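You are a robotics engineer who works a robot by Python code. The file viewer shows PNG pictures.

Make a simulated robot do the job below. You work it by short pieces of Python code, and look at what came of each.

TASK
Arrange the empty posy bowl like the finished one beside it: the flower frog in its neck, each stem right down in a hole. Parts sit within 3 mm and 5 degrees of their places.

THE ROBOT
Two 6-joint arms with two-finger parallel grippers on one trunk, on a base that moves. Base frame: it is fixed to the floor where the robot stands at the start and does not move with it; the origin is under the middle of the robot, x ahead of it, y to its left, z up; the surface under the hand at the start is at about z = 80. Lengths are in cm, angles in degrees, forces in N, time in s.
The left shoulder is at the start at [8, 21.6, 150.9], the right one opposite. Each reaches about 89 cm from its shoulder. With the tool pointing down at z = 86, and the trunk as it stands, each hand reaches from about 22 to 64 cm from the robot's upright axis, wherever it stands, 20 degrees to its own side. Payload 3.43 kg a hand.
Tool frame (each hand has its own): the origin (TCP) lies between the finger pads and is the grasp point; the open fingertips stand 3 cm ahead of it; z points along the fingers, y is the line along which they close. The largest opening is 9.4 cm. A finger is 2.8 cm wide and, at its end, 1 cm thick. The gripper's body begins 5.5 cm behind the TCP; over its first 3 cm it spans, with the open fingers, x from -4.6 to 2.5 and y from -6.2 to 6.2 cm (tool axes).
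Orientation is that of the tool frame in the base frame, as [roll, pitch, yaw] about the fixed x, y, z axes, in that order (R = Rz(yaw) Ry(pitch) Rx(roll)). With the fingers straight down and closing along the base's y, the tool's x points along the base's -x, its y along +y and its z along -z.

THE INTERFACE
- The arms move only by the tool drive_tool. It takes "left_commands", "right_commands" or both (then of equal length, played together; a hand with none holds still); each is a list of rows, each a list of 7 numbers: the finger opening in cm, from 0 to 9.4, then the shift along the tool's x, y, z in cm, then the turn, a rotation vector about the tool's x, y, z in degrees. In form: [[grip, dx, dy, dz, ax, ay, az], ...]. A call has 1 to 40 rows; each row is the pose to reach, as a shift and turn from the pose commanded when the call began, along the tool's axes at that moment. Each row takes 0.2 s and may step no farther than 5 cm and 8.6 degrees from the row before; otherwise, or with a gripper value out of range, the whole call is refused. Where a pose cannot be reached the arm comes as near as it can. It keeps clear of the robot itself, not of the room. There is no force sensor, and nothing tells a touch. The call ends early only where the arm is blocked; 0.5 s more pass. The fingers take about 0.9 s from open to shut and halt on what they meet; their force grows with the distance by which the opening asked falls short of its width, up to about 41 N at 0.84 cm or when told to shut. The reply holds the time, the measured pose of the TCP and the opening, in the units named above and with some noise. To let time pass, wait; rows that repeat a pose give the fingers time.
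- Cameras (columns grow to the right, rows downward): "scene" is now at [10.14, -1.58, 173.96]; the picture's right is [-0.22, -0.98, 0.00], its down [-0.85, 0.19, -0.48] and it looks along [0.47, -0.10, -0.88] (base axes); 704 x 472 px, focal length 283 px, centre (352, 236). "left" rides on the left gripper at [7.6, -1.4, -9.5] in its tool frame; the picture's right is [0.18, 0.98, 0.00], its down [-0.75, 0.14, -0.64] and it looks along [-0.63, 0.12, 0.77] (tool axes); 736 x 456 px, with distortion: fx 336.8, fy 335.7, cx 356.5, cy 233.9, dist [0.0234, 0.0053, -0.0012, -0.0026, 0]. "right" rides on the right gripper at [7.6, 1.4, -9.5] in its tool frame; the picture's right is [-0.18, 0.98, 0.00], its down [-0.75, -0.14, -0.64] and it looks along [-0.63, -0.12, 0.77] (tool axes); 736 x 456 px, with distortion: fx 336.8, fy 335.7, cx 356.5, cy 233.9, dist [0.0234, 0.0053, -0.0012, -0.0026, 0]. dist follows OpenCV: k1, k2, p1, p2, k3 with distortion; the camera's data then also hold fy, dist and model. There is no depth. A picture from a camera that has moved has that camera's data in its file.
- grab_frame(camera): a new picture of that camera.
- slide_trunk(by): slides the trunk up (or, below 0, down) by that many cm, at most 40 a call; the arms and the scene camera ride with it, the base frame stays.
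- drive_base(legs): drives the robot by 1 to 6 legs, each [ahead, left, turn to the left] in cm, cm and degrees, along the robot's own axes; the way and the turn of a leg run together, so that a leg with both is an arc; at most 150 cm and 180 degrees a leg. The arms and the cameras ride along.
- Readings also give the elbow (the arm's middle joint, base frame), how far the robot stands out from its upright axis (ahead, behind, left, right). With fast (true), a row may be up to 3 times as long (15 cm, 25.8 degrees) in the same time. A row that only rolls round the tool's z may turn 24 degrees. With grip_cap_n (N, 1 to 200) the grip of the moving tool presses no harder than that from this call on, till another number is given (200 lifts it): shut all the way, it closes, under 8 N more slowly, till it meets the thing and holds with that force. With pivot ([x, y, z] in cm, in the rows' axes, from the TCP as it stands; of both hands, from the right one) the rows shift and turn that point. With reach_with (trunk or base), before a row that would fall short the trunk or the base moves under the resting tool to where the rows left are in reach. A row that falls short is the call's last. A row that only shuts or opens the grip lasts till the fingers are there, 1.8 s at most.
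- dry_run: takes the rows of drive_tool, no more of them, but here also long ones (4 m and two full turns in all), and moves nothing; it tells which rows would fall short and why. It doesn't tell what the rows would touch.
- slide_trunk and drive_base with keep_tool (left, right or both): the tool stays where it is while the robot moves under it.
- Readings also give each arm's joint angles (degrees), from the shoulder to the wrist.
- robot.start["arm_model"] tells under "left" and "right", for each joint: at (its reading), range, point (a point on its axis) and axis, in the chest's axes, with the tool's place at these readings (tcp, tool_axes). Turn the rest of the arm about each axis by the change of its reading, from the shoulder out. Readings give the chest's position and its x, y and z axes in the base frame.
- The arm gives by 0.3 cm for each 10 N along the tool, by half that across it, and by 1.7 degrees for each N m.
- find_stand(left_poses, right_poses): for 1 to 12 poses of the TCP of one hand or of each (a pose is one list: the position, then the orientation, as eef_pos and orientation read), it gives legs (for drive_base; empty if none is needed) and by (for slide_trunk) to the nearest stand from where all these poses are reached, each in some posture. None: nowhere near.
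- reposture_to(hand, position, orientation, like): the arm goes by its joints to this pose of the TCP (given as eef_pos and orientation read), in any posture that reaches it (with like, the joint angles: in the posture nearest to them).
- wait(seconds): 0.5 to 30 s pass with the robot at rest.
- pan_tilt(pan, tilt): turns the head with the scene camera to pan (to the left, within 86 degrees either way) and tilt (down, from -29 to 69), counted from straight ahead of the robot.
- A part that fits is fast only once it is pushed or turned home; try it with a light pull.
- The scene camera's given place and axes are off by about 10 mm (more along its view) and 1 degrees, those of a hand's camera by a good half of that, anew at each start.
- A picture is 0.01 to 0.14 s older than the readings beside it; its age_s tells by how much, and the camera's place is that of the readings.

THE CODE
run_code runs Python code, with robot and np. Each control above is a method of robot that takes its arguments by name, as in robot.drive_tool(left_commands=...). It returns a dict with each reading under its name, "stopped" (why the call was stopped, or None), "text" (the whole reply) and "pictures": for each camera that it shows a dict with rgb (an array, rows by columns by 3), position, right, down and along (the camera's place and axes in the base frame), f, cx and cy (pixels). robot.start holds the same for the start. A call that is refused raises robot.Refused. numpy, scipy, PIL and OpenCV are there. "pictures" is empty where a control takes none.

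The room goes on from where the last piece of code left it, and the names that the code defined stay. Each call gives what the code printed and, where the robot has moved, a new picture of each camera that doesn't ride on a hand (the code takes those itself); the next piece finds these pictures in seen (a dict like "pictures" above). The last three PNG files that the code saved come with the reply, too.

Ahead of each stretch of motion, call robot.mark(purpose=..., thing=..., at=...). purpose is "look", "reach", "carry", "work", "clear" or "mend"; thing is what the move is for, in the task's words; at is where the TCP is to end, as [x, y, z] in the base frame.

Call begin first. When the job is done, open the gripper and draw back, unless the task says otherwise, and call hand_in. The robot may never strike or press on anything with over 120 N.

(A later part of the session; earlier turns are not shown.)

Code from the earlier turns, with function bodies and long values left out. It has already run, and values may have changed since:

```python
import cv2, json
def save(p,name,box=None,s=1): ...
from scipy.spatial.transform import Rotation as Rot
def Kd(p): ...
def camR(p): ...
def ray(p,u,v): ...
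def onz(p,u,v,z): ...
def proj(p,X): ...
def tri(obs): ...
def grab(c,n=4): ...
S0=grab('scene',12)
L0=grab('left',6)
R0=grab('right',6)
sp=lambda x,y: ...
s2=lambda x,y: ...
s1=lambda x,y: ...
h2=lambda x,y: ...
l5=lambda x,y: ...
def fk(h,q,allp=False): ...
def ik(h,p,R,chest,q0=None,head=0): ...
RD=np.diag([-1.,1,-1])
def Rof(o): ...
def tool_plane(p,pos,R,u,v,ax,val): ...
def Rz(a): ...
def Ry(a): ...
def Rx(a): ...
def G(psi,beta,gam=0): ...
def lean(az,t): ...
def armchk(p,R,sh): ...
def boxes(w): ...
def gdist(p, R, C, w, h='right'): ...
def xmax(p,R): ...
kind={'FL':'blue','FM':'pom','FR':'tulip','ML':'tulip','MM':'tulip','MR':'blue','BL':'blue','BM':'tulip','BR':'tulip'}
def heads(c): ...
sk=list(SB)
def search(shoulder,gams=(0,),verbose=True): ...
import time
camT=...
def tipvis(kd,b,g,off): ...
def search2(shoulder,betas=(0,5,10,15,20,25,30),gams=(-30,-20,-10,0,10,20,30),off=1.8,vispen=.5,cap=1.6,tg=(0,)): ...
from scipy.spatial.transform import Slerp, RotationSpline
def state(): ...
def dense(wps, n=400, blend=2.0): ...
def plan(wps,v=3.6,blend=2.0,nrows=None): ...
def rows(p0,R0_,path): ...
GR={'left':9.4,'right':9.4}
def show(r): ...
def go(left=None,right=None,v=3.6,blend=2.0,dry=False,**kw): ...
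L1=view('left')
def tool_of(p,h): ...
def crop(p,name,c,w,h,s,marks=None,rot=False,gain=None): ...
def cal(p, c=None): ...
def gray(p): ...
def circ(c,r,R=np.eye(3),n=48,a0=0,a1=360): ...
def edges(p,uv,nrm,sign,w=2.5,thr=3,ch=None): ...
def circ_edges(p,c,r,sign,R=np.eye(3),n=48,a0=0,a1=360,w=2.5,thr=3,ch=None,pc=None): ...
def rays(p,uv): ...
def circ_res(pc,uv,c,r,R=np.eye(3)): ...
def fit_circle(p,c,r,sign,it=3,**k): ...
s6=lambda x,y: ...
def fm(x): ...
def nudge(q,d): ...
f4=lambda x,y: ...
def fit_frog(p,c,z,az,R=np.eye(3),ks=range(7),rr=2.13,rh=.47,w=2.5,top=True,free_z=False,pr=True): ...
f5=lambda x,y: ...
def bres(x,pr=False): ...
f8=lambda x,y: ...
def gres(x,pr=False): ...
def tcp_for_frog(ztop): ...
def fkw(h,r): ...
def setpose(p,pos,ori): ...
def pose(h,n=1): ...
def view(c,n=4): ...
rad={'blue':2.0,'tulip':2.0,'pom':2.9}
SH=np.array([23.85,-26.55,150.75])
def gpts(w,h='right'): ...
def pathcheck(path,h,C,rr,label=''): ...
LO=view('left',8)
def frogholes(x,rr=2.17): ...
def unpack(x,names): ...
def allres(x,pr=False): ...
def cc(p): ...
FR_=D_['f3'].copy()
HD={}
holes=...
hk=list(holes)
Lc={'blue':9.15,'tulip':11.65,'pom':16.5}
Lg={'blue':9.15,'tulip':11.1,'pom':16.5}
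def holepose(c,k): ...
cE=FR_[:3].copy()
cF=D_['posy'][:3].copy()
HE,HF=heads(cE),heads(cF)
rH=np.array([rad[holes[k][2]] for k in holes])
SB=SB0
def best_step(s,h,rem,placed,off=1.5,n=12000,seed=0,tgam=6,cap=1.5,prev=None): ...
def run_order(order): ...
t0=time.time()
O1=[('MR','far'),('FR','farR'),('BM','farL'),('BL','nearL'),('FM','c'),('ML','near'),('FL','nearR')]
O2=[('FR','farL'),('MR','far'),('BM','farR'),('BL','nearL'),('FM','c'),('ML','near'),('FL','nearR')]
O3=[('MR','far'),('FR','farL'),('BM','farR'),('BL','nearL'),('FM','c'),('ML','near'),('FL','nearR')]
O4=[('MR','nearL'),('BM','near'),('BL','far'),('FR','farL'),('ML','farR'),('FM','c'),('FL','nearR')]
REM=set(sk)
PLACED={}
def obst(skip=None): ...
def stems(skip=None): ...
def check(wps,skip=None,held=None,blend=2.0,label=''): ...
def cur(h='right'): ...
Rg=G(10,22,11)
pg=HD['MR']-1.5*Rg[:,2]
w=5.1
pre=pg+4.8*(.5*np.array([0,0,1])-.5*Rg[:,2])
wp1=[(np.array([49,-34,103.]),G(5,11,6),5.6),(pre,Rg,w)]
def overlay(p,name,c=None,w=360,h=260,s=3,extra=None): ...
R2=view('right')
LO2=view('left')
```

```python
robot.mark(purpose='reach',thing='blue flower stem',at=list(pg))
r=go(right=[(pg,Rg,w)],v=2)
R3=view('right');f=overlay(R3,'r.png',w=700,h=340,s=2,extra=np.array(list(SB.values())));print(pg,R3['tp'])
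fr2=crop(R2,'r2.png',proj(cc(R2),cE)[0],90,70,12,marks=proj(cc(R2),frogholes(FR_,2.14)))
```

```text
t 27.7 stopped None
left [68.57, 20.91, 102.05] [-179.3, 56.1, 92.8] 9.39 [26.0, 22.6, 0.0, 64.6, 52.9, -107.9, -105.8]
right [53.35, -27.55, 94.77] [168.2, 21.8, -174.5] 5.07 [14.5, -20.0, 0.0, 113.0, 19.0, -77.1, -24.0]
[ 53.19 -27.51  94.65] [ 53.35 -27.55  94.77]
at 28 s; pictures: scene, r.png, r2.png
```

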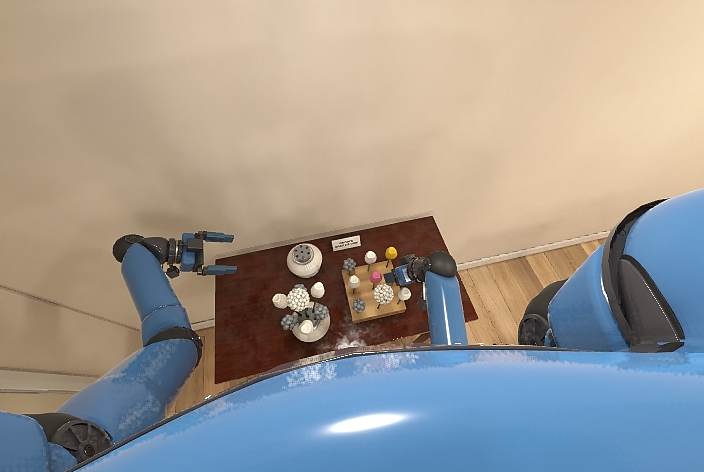

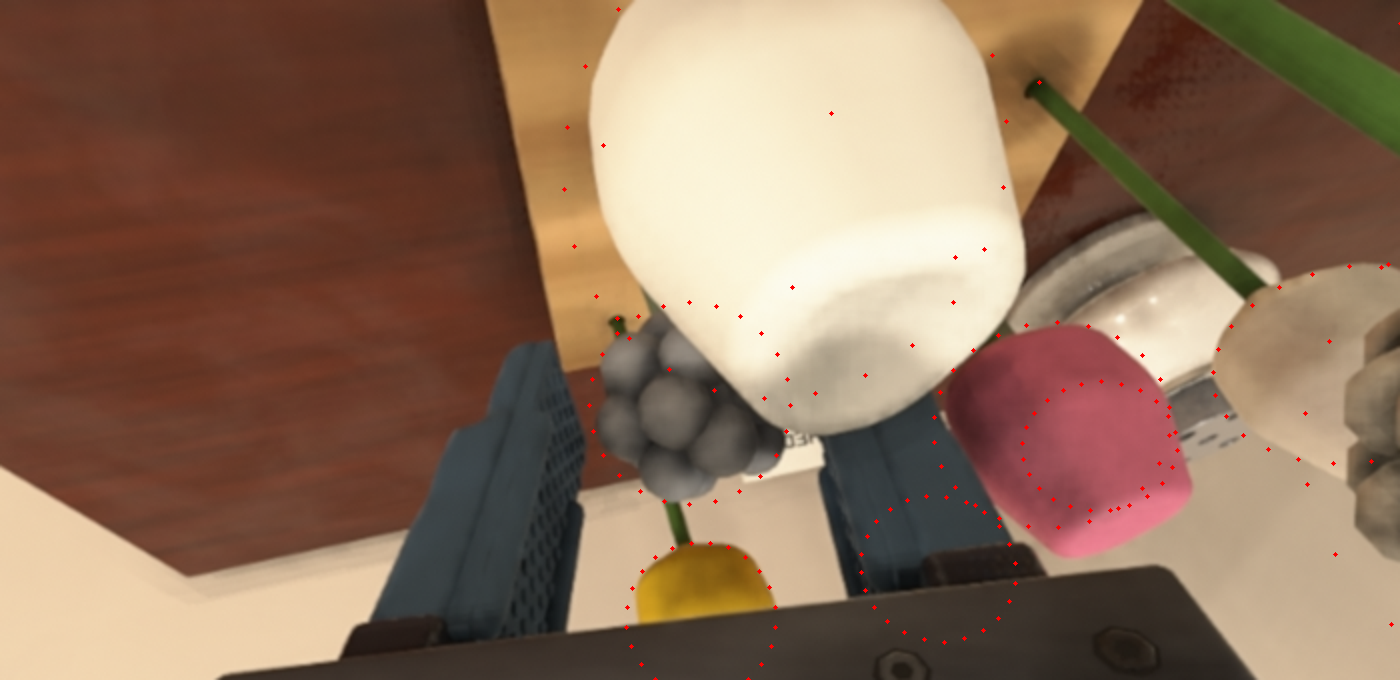

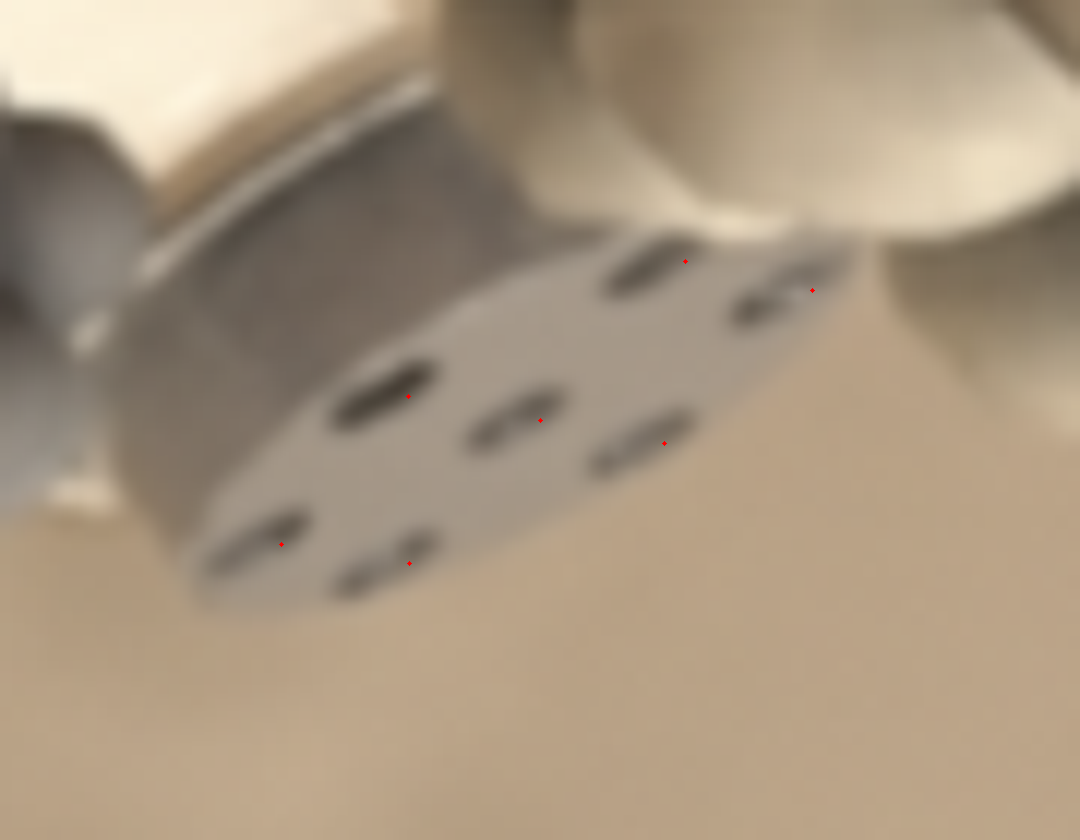

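```python
robot.mark(purpose='reach',thing='blue flower stem',at=list(pg))
r=robot.drive_tool(right_commands=[[0,0,0,0,0,0,0]],grip_cap_n=15);GR['right']=0;show(r)
R4=view('right');f=overlay(R4,'r.png',w=700,h=340,s=2)
LO3=view('left');f=crop(LO3,'l.png',(230,100),180,180,6,marks=proj(cc(LO),np.array([SB['MR'],HD['MR']])))
DEP=3.35
def inhand(s_):
    p,R,_=pose('right');u=HD[s_]-SB[s_];u/=np.linalg.norm(u)
    hc=R.T@(HD[s_]-p);hc[1]=0 if kind[s_]!='blue' else hc[1];tip=R.T@(SB[s_]-DEP*u-p);return hc,tip
def align(a,b):
    a=a/np.linalg.norm(a);b=b/np.linalg.norm(b);v=np.cross(a,b);return Rot.from_rotvec(v/max(np.linalg.norm(v),1e-12)*np.arccos(np.clip(a@b,-1,1))).as_matrix()
def mouth(h):
    az,t,_=holes[h];return cE+(2.11 if t else 0)*Rz(az)[:,0],lean(az,t)[:,2]
def place_pose(h,Rn,hc,tip,up):
    m,a=mouth(h);R=align(Rn@(hc-tip),a)@Rn;return m+up*a-R@tip,R
hc,tip=inhand('MR');print(hc,tip)
Rn=lean(*holes['far'][:2])@G(2,22,11);p0,R0_,_=pose('right');ph,Rh=place_pose('far',Rn,hc,tip,2.5)
def at_tip(T,R): return (np.array(T)-R@tip,R,0)
def mixR(Ra,Rb,u): return Slerp([0,1],Rot.from_matrix([Ra,Rb]))(u).as_matrix()
T0=p0+R0_@tip
wps=[(p0+[0,0,8],R0_,0),at_tip(T0+[1,.5,18.5],R0_),at_tip([63,-14,100],mixR(R0_,Rh,.45)),at_tip([72,-2.5,96.5],Rh),(ph,Rh,0)]
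check([cur()]+wps,'MR',(hc,tip,2.0),blend=3);print(go(right=wps,blend=3,dry=True))
```

```text
t 29.6 stopped None
left [68.57, 20.91, 102.05] [-179.3, 56.1, 92.8] 9.39 [26.0, 22.6, 0.0, 64.6, 52.9, -107.9, -105.8]
right [53.25, -27.41, 94.88] [168.2, 21.8, -174.5] 3.84 [14.4, -20.0, 0.0, 112.9, 18.9, -76.9, -24.0]
[ 0.16 -0.13  1.66] [ 4.4  -2.47 13.21]
 hand: [('FM', 0.83, 1), ('MM', 1.23, 4)] xmax 81.6 D 62.5 wp 115.5 46 len 56.8
   flower: [('BM', 1.69, 37), ('MM', 2.6, 3)] stem BM 3.39 37 tip over bowl 0.77 0
every row is in reach
at 30 s; pictures: scene, r.png, l.png
```

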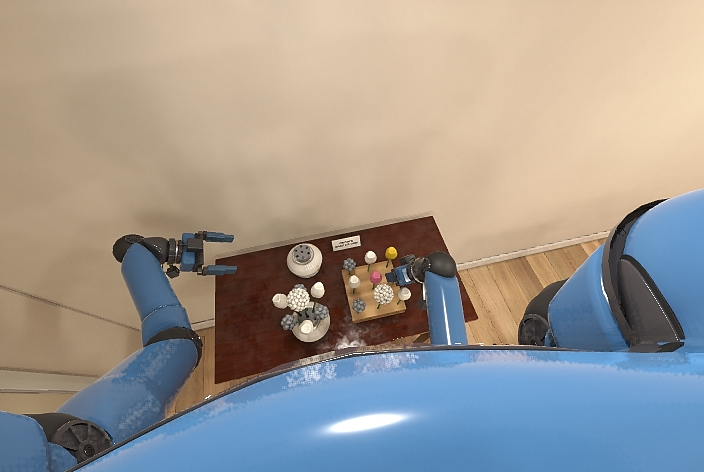

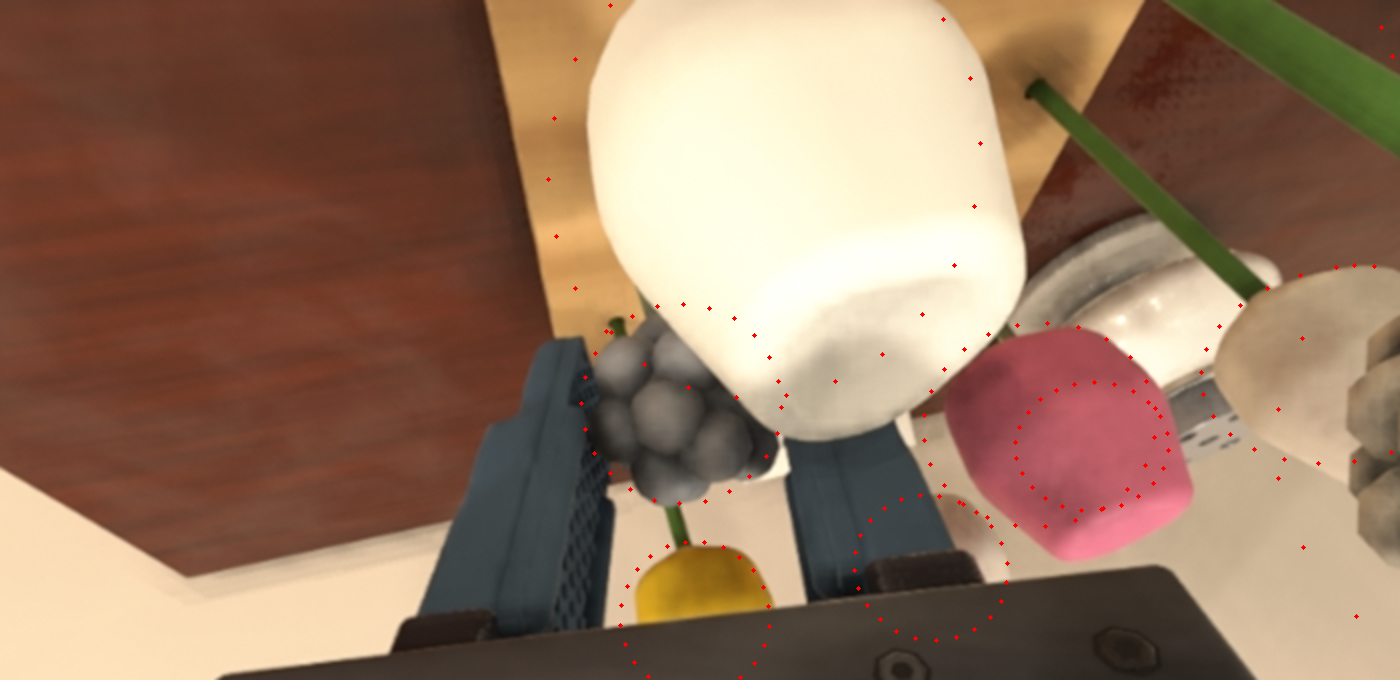

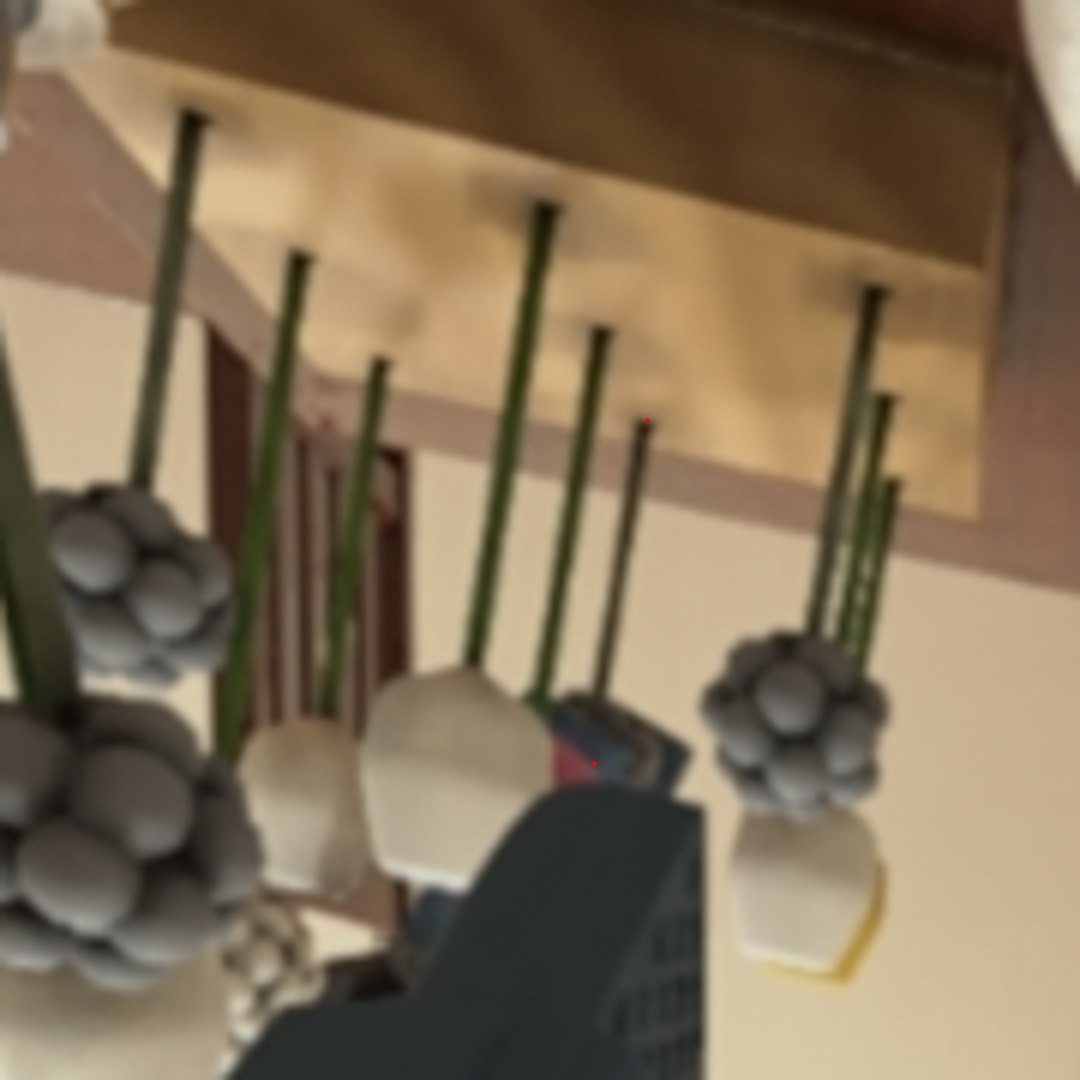

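```python
fw=crop(L1,'l.png',(590,70),160,130,6)
fw2=crop(R0,'r.png',(110,175),220,80,6)
fw3=crop(S0,'s.png',(530,225),140,60,8)
for n,p,uv in(('L0',L0,h2(1160,198)),('L0',L0,h2(1000,172)),('R0',R0,h2(0,362)),('R0',R0,h2(400,300)),('S0',S0,(480,243)),('S0',S0,(590,219))): print(n,onz(cc(p),*uv,0))
```

```text
L0 [81.18 97.63  0.  ]
L0 [82.12 68.06  0.  ]
R0 [  78.76 -173.99    0.  ]
R0 [ 79.46 -98.4    0.  ]
S0 [  79.33 -109.88    0.  ]
S0 [  78.85 -196.95    0.  ]
at 30 s; pictures: l.png, r.png, s.png
```

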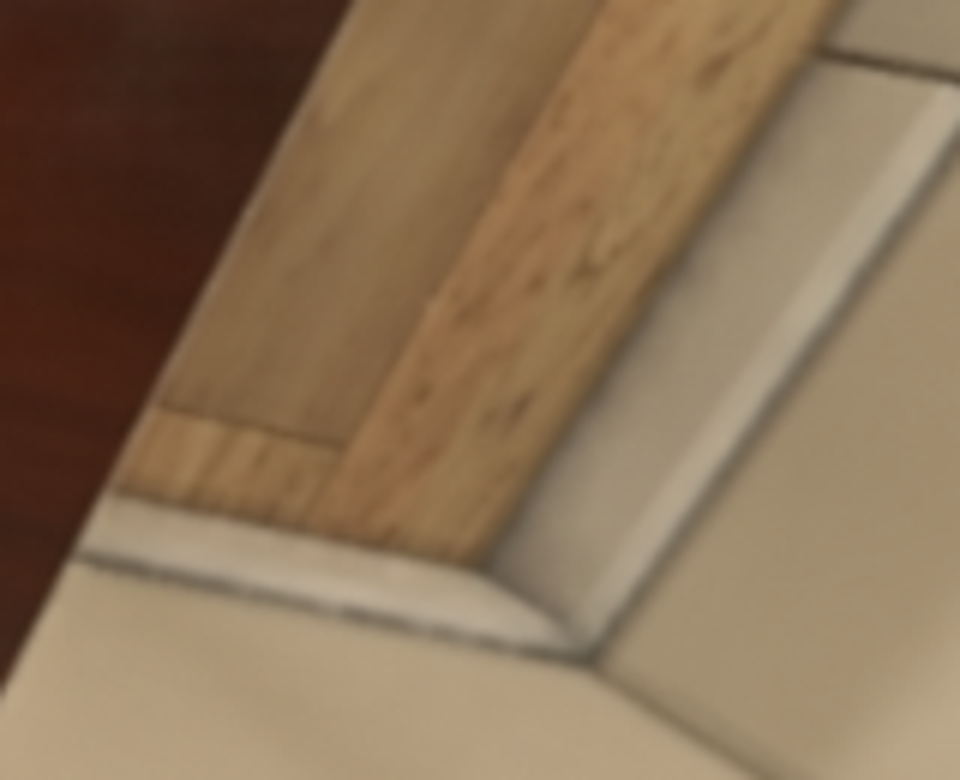

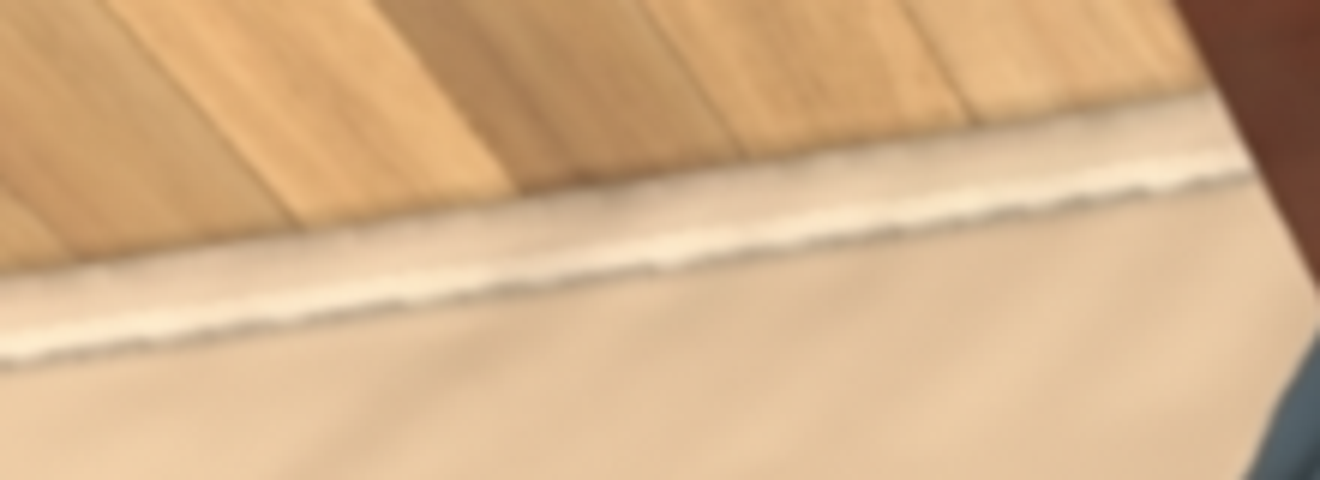

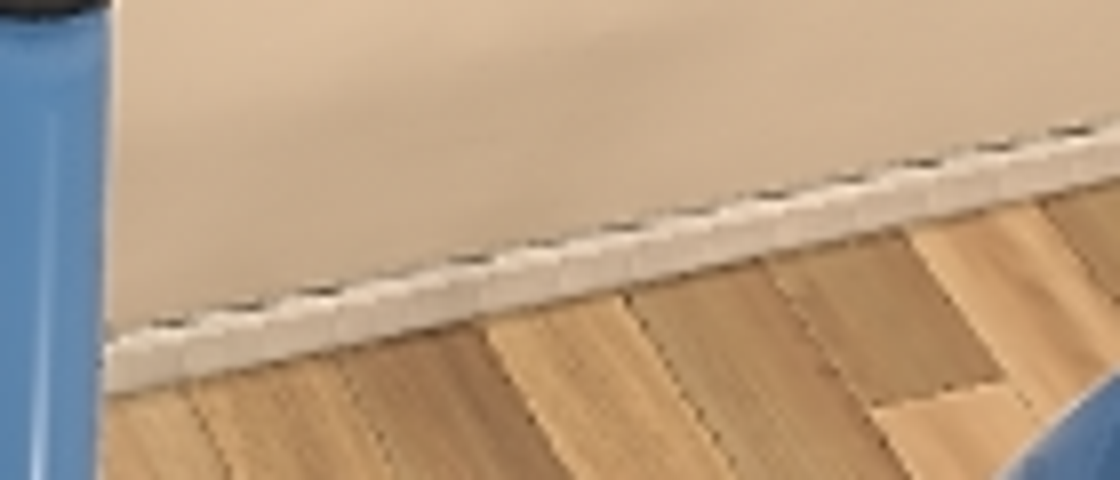

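```python
top=[(L1,fw(80,556)),(L1,fw(330,608)),(L1,fw(590,664)),(R0,fw2(10,368)),(R0,fw2(650,272)),(R0,fw2(1245,178)),(S0,fw3(170,322)),(S0,fw3(610,226)),(S0,fw3(1070,130))]
bot=[(L1,fw(115,492)),(L1,fw(478,568)),(R0,fw2(10,272)),(R0,fw2(1205,88)),(S0,fw3(110,398)),(S0,fw3(1110,184))]
print([onz(cc(p),*uv,0).round(1) for p,uv in bot])
for zh in (6,8,10,12): print(zh,[onz(cc(p),*uv,zh)[:2].round(1) for p,uv in top])
for ps in range(-40,41,10):
    Rn=lean(*holes['far'][:2])@G(ps,22,11);o=[]
    for up in (-3,-1.5,.5):
        ph,Rh=place_pose('far',Rn,hc,tip,up);o.append(xmax(ph[None],Rh[None])[0].round(1))
    print(ps,o,Rh[:,2],armchk(ph,Rh,SH))
```

```text
[array([81.3, 74.5,  0. ]), array([81.5, 95.5,  0. ]), array([  78.5, -173.2,    0. ]), array([ 79.3, -98.1,   0. ]), array([  79.5, -104.9,    0. ]), array([  78.5, -203.7,    0. ])]
6 [array([83.3, 71.2]), array([83.4, 85.1]), array([ 83.7, 100. ]), array([  82., -171.]), array([  82.3, -131.1]), array([ 82.5, -95. ]), array([  82.6, -109.6]), array([  82.6, -151.4]), array([  82., -197.])]
8 [array([82.9, 70.1]), array([83. , 83.8]), array([83.2, 98.4]), array([  81.1, -168.4]), array([  81.4, -129.3]), array([ 81.7, -93.9]), array([  81.8, -108.3]), array([  81.7, -149.6]), array([  81.2, -194.7])]
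10 [array([82.4, 69.1]), array([82.5, 82.5]), array([82.8, 96.8]), array([  80.3, -165.8]), array([  80.6, -127.4]), array([ 80.8, -92.7]), array([  80.9, -107. ]), array([  80.8, -147.8]), array([  80.3, -192.4])]
12 [array([82., 68.]), array([82.1, 81.2]), array([82.3, 95.2]), array([  79.4, -163.2]), array([  79.7, -125.6]), array([ 80. , -91.6]), array([  80. , -105.7]), array([  79.9, -146. ]), array([  79.5, -190. ])]
-40 [np.float64(81.8), np.float64(82.3), np.float64(82.9)] [ 0.07 -0.11 -0.99] (np.float64(64.53905894100527), np.float64(93.06412158077607))
-30 [np.float64(81.5), np.float64(82.0), np.float64(82.6)] [ 0.07 -0.04 -1.  ] (np.float64(63.69491020563796), np.float64(92.59142151452659))
-20 [np.float64(81.1), np.float64(81.6), np.float64(82.2)] [ 0.07  0.03 -1.  ] (np.float64(63.094964237129915), np.float64(92.05534501253716))
-10 [np.float64(80.6), np.float64(81.1), np.float64(81.7)] [ 0.06  0.09 -0.99] (np.float64(62.76464105277822), np.float64(91.61019505498717))
0 [np.float64(80.0), np.float64(80.5), np.float64(81.1)] [ 0.04  0.16 -0.99] (np.float64(62.7182729733203), np.float64(91.34502564813248))
10 [np.float64(80.4), np.float64(80.9), np.float64(81.5)] [ 0.    0.21 -0.98] (np.float64(62.957891452084304), np.float64(91.29354579543605))
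20 [np.float64(81.7), np.float64(82.2), np.float64(82.8)] [-0.04  0.26 -0.96] (np.float64(63.47305059452051), np.float64(91.43307211356985))
30 [np.float64(82.9), np.float64(83.4), np.float64(84.0)] [-0.09  0.31 -0.95] (np.float64(64.24172263606259), np.float64(91.67563158687042))
40 [np.float64(84.0), np.float64(84.5), np.float64(85.1)] [-0.15  0.34 -0.93] (np.float64(65.23208990350675), np.float64(91.84053415846245))
at 30 s; pictures: none, as the robot has not moved
```

```python
def place_pose(h,Rn,hc,tip,up,tilt=None):
    m,a=mouth(h);b=a if tilt is None else lean(holes[h][0],tilt)[:,2];R=align(Rn@(hc-tip),b)@Rn;return m+up*a-R@tip,R
Rn=lean(*holes['far'][:2])@G(2,22,11);ph,Rh=place_pose('far',Rn,hc,tip,2.0,14.5)
wps=[(p0+[0,0,8],R0_,0),at_tip(T0+[1,.5,18.5],R0_),at_tip([63,-14,99.8],mixR(R0_,Rh,.3)),at_tip([71.5,-2.5,95.5],mixR(R0_,Rh,.85)),(ph,Rh,0)]
check([cur()]+wps,'MR',(hc,tip,2.0),blend=3);print(go(right=wps,blend=3,dry=True))
robot.mark(purpose='carry',thing='blue flower stem',at=list(place_pose('far',Rn,hc,tip,-3)[0]))
r=go(right=wps,blend=3);REM.discard('MR');print(r['stands out'],ph,Rot.from_matrix(Rh).as_euler('xyz',degrees=True))
def hover_views(hc,tip,n=4):
    Rv=view('right',n);Lv=view('left',n);W=Rv['tp']+np.array([hc+(tip-hc)*u for u in(0,.4,.7,1)])@Rv['tR'].T
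    mk=np.r_[W,frogholes(FR_,2.14)]
    c=proj(cc(Rv),cE)[0];fr=crop(Rv,'r.png',(np.clip(c[0],80,650),100),160,200,6,marks=proj(cc(Rv),mk))
    fl=crop(Lv,'l.png',(372,140),160,180,7,marks=proj(cc(LO),mk))
    return Rv,Lv,fr,fl
Rv,Lv,fr,fl=hover_views(hc,tip)
```

```text
hand: [('FM', 0.83, 1), ('MM', 1.23, 4)] xmax 80.1 D 60.5 wp 112.0 44 len 55.5
   flower: [('BM', 1.61, 38), ('MM', 2.6, 3)] stem BM 3.31 38 tip over bowl 0.77 0
every row is in reach
t 33.7 stopped None
left [68.54, 20.95, 102.09] [-179.3, 56.1, 92.8] 9.39 [26.1, 22.6, 0.0, 64.7, 52.9, -108.0, -105.8]
right [75.81, 0.02, 105.66] [169.8, 5.4, 177.9] 3.84 [-24.8, 33.6, 0.0, 68.6, 6.7, -92.8, 27.3]
[63.9, 37.1, 48.9, 35.6] [ 75.93   0.12 105.82] [169.93   5.38 178.02]
at 34 s; pictures: scene, r.png, l.png
```

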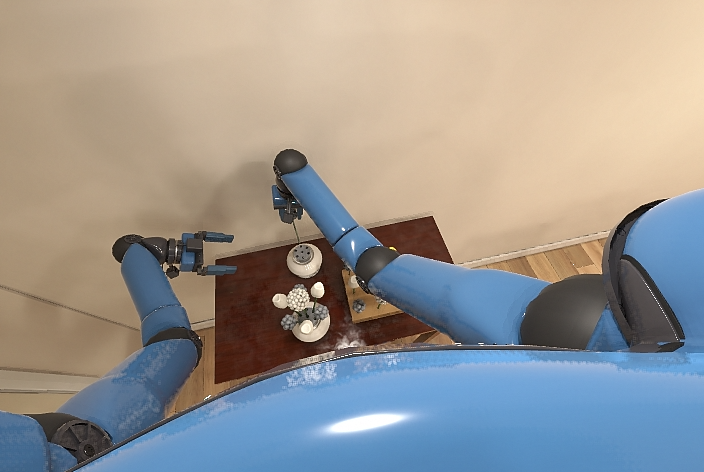

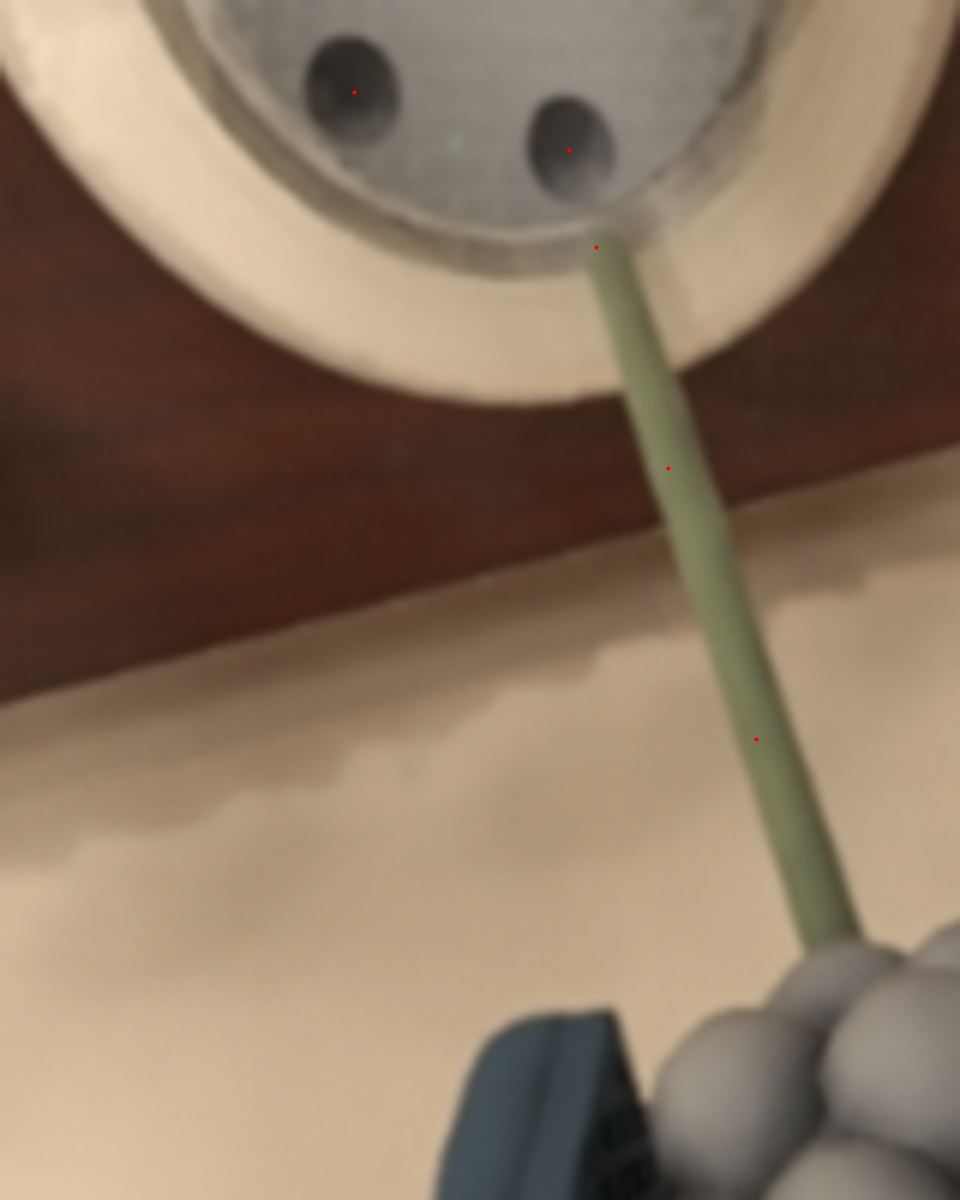

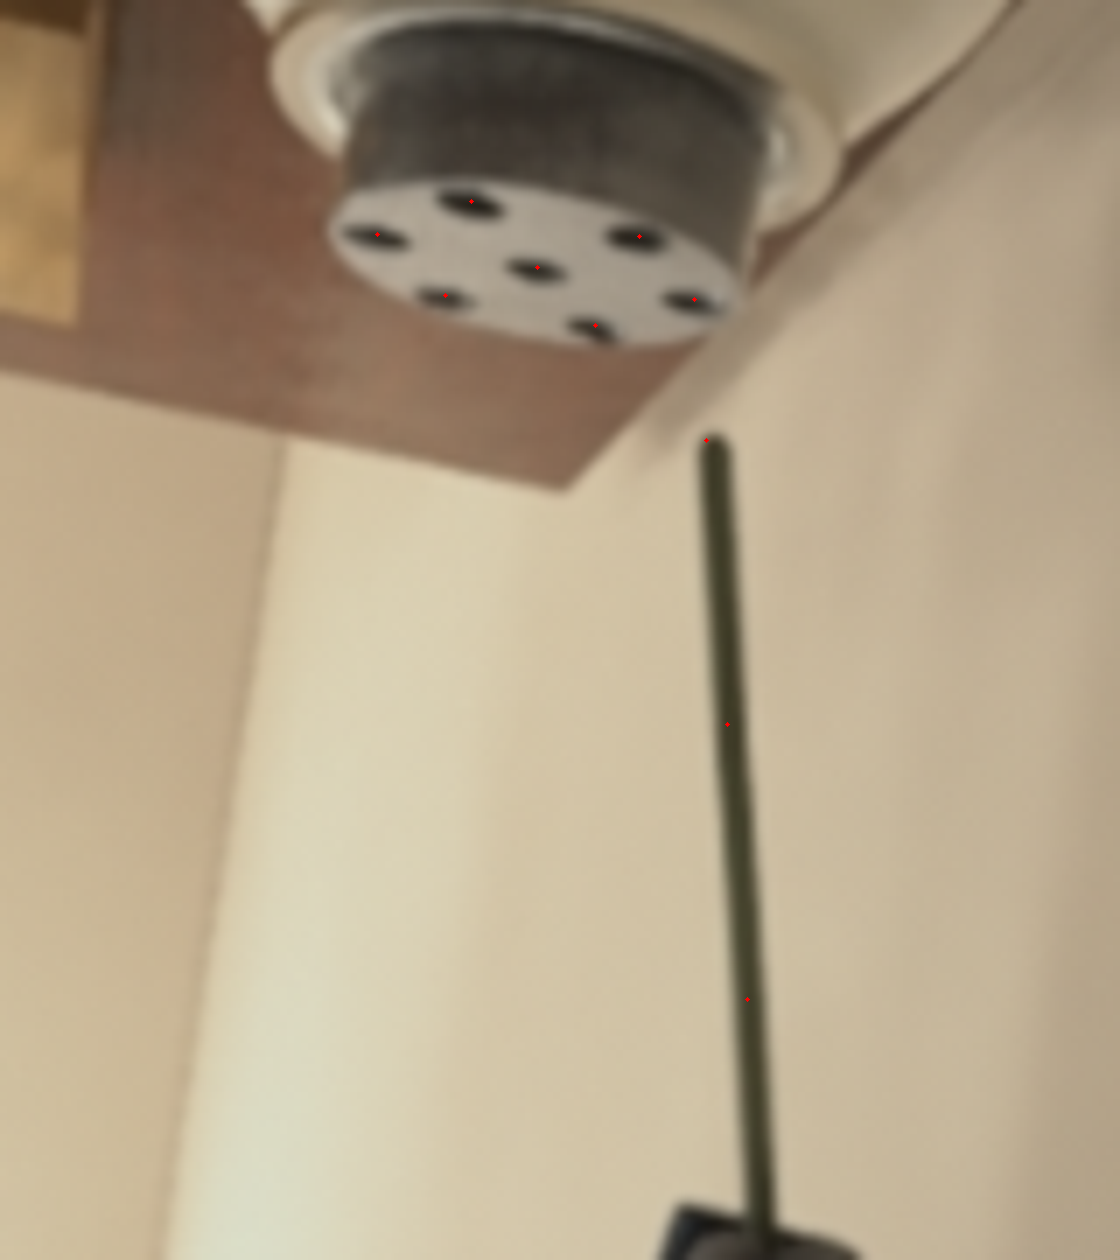

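```python
def measure(h,Rv,rp,lp,hc,tip,ref=None):
    # rp, lp: (tip ball centre, point up the stem, reference hole centre) in pixels
    m=frogholes(FR_,2.14)[hk.index(ref or h)];cams=[cc(Rv),cc(LO)];tp=[];nr=[]
    for pc,(a,b,c) in zip(cams,(rp,lp)):
        sh=np.zeros(2) if c is None else proj(pc,m)[0]-np.array(c);a=np.array(a)+sh;b=np.array(b)+sh
        tp.append((pc,*a));n=np.cross(ray(pc,*a)[1],ray(pc,*b)[1]);nr.append(n/np.linalg.norm(n));print('  shift',sh)
    X,e=tri(tp);u=np.cross(*nr);cond=np.linalg.norm(u);u/=cond;u*=np.sign(u[2]);X=X-.21*u
    p,R=Rv['tp'],Rv['tR'];L=(p+R@hc-X)@u;t2=R.T@(X-p);h2_=R.T@(X+L*u-p)
    print('tip',X,'gap',np.round(e,2),'cond',cond.round(2),'len',L.round(2),'tip in hand',t2,'was',tip,'head',h2_,'was',hc)
    return h2_,t2
hc,tip=measure('far',Rv,(fr(605,243),fr(833,945),fr(571,149)),(fl(714,448),fl(762,1210),fl(692,302)),hc,tip)
Rn=pose('right')[1]
wps=[(*place_pose('far',Rn,hc,tip,.5,16),0),(*place_pose('far',Rn,hc,tip,-1.0,17.5),0)]
check([cur()]+wps,'MR',(hc,tip,2.0),blend=.5)
r=go(right=wps,v=1.2,blend=.5);print(r['stands out'],wps[-1][0],r['chest axes'])
Rv,Lv,fr,fl=hover_views(hc,tip)
```

```text
shift [-0.3   0.16]
  shift [ 0.22 -0.39]
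tip [72.69  0.13 91.72] gap [0.07 0.07] cond 0.98 len 12.67 tip in hand [ 4.42 -2.41 13.37] was [ 4.4  -2.47 13.21] head [ 0.25 -0.07  1.64] was [ 0.16 -0.13  1.66]
 hand: [('fin c', 13.92, 79), ('fin far', 14.78, 79)] xmax 80.4 D 62.7 wp 92.8 0 len 2.8
   flower: [('BL', 16.23, 79), ('fin far', 18.01, 0)] stem BL 17.36 79 tip over bowl -0.95 79
t 35.0 stopped None
left [68.55, 20.96, 102.06] [-179.3, 56.1, 92.8] 9.39 [26.1, 22.6, 0.0, 64.6, 52.9, -107.9, -105.8]
right [75.88, 0.11, 102.89] [170.4, 1.9, 178.1] 3.84 [-24.6, 35.9, 0.0, 59.9, 7.7, -89.8, 26.6]
[64.5, 37.1, 48.9, 35.6] [ 75.84   0.06 102.91] [[1.0, -0.0008, -0.0003], [0.0008, 1.0, 0.0], [0.0003, 0.0, 1.0]]
at 35 s; pictures: scene, r.png, l.png
```

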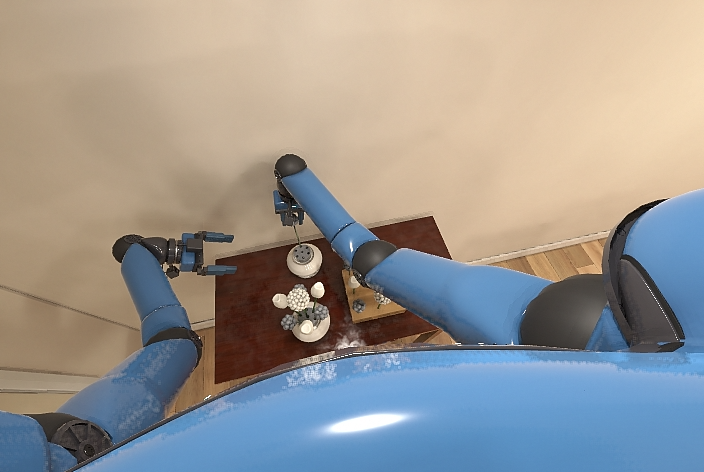

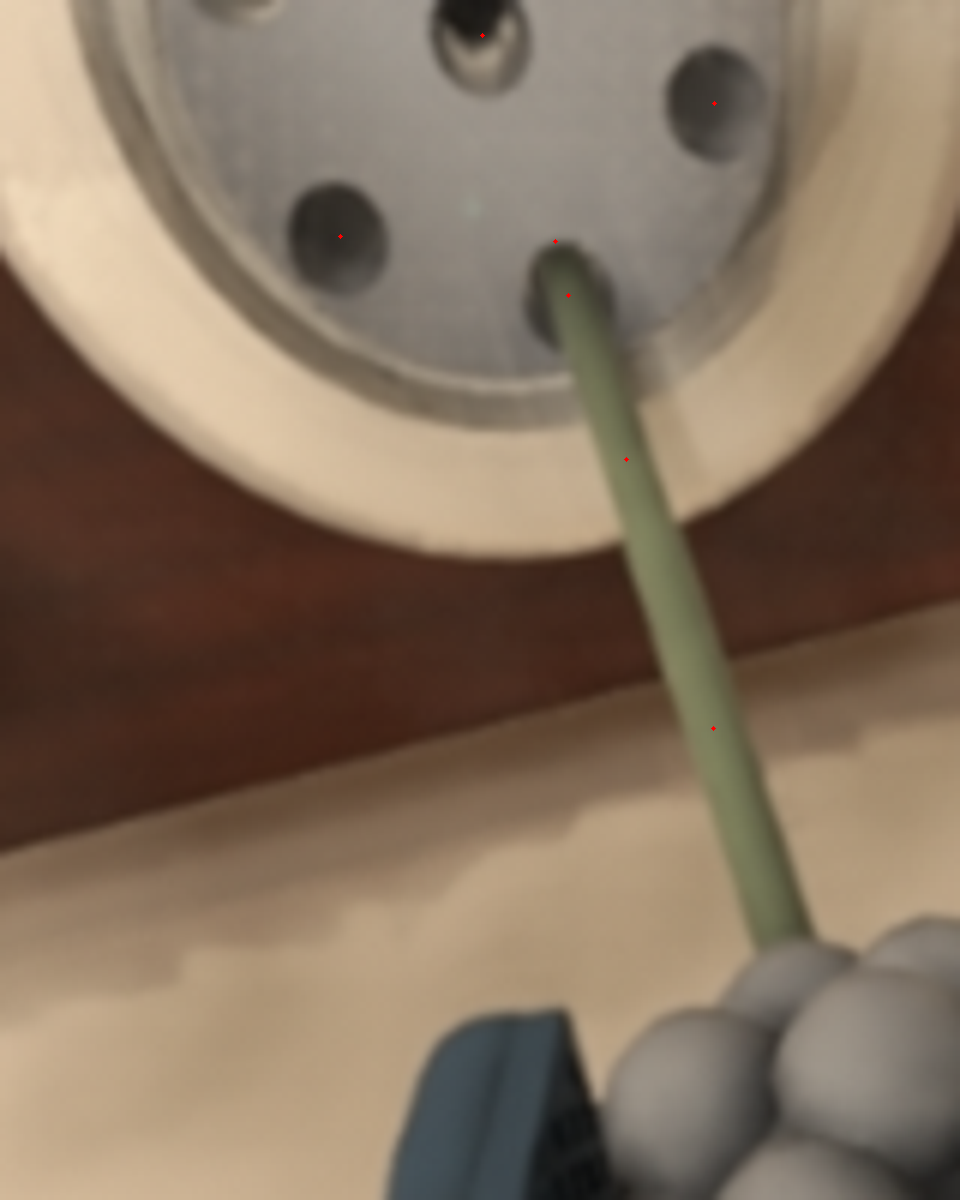

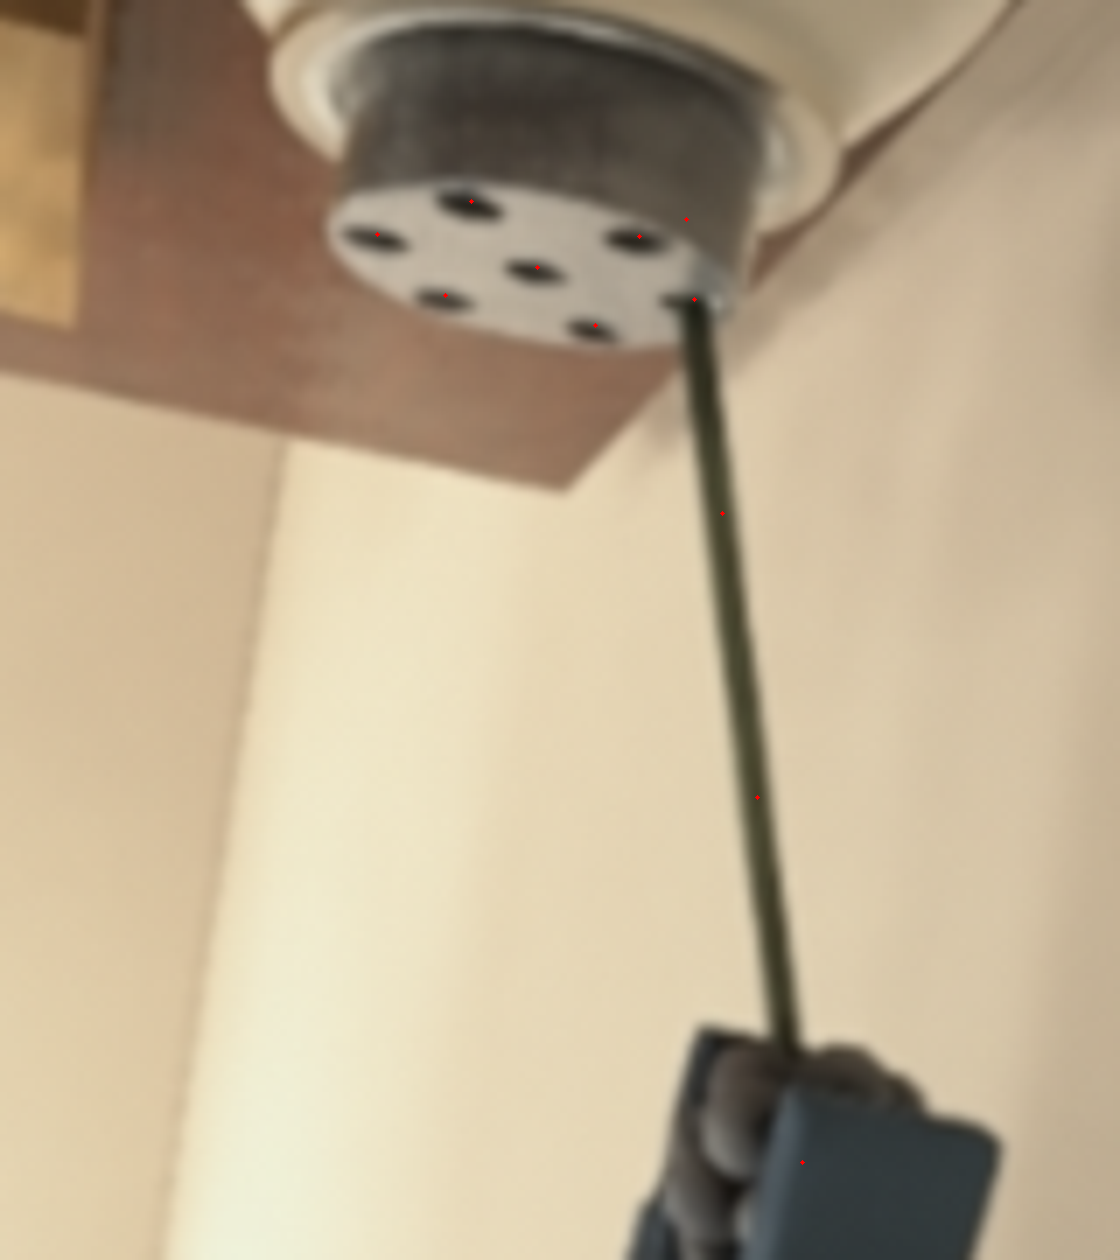

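```python
def depth_now(h,tip):
    p,R,_=pose('right');m,a=mouth(h);v=p+R@tip-m;return (v@a).round(2),(v-(v@a)*a).round(2)
def slip(Ra,Rb,c,rad_px=40):
    g=[cv2.cvtColor(q['rgb'],cv2.COLOR_RGB2GRAY).astype(np.float32) for q in(Ra,Rb)];x,y=np.round(c).astype(int)
    t=g[0][y-rad_px:y+rad_px,x-rad_px:x+rad_px];s=cv2.matchTemplate(g[1][y-rad_px-15:y+rad_px+15,x-rad_px-15:x+rad_px+15],t,cv2.TM_CCOEFF_NORMED)
    s=cv2.resize(s,None,fx=10,fy=10,interpolation=cv2.INTER_CUBIC);_,mx,_,loc=cv2.minMaxLoc(s);return (np.array(loc)+.5)/10-.5-15,round(mx,2)
Rin=Rv
robot.mark(purpose='work',thing='blue flower stem',at=list(place_pose('far',Rn,hc,tip,-3.4)[0]))
wps=[(*place_pose('far',Rn,hc,tip,-3.45,18.3),0)]
r=go(right=wps,v=1.0);print(r['stands out'],wps[-1][0],r['chest axes'],depth_now('far',tip))
Rv,Lv,fr,fl=hover_views(hc,tip);print(slip(Rin,Rv,proj(camT,hc)[0],32))
```

```text
t 36.4 stopped None
left [68.55, 20.96, 102.06] [-179.3, 56.1, 92.8] 9.39 [26.1, 22.6, 0.0, 64.6, 52.9, -107.9, -105.8]
right [75.32, -0.04, 100.66] [170.6, 1.0, 178.2] 3.84 [-24.6, 35.4, 0.0, 56.6, 8.0, -87.0, 26.3]
[64.1, 37.1, 48.9, 35.6] [ 75.26   0.02 100.53] [[1.0, -0.0008, -0.0002], [0.0008, 1.0, 0.0], [0.0002, 0.0, 1.0]] (np.float64(-3.3), array([ 0.01, -0.11, -0.  ]))
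(array([ 0.05, -0.35]), 1.0)
at 36 s; pictures: scene, r.png, l.png
```

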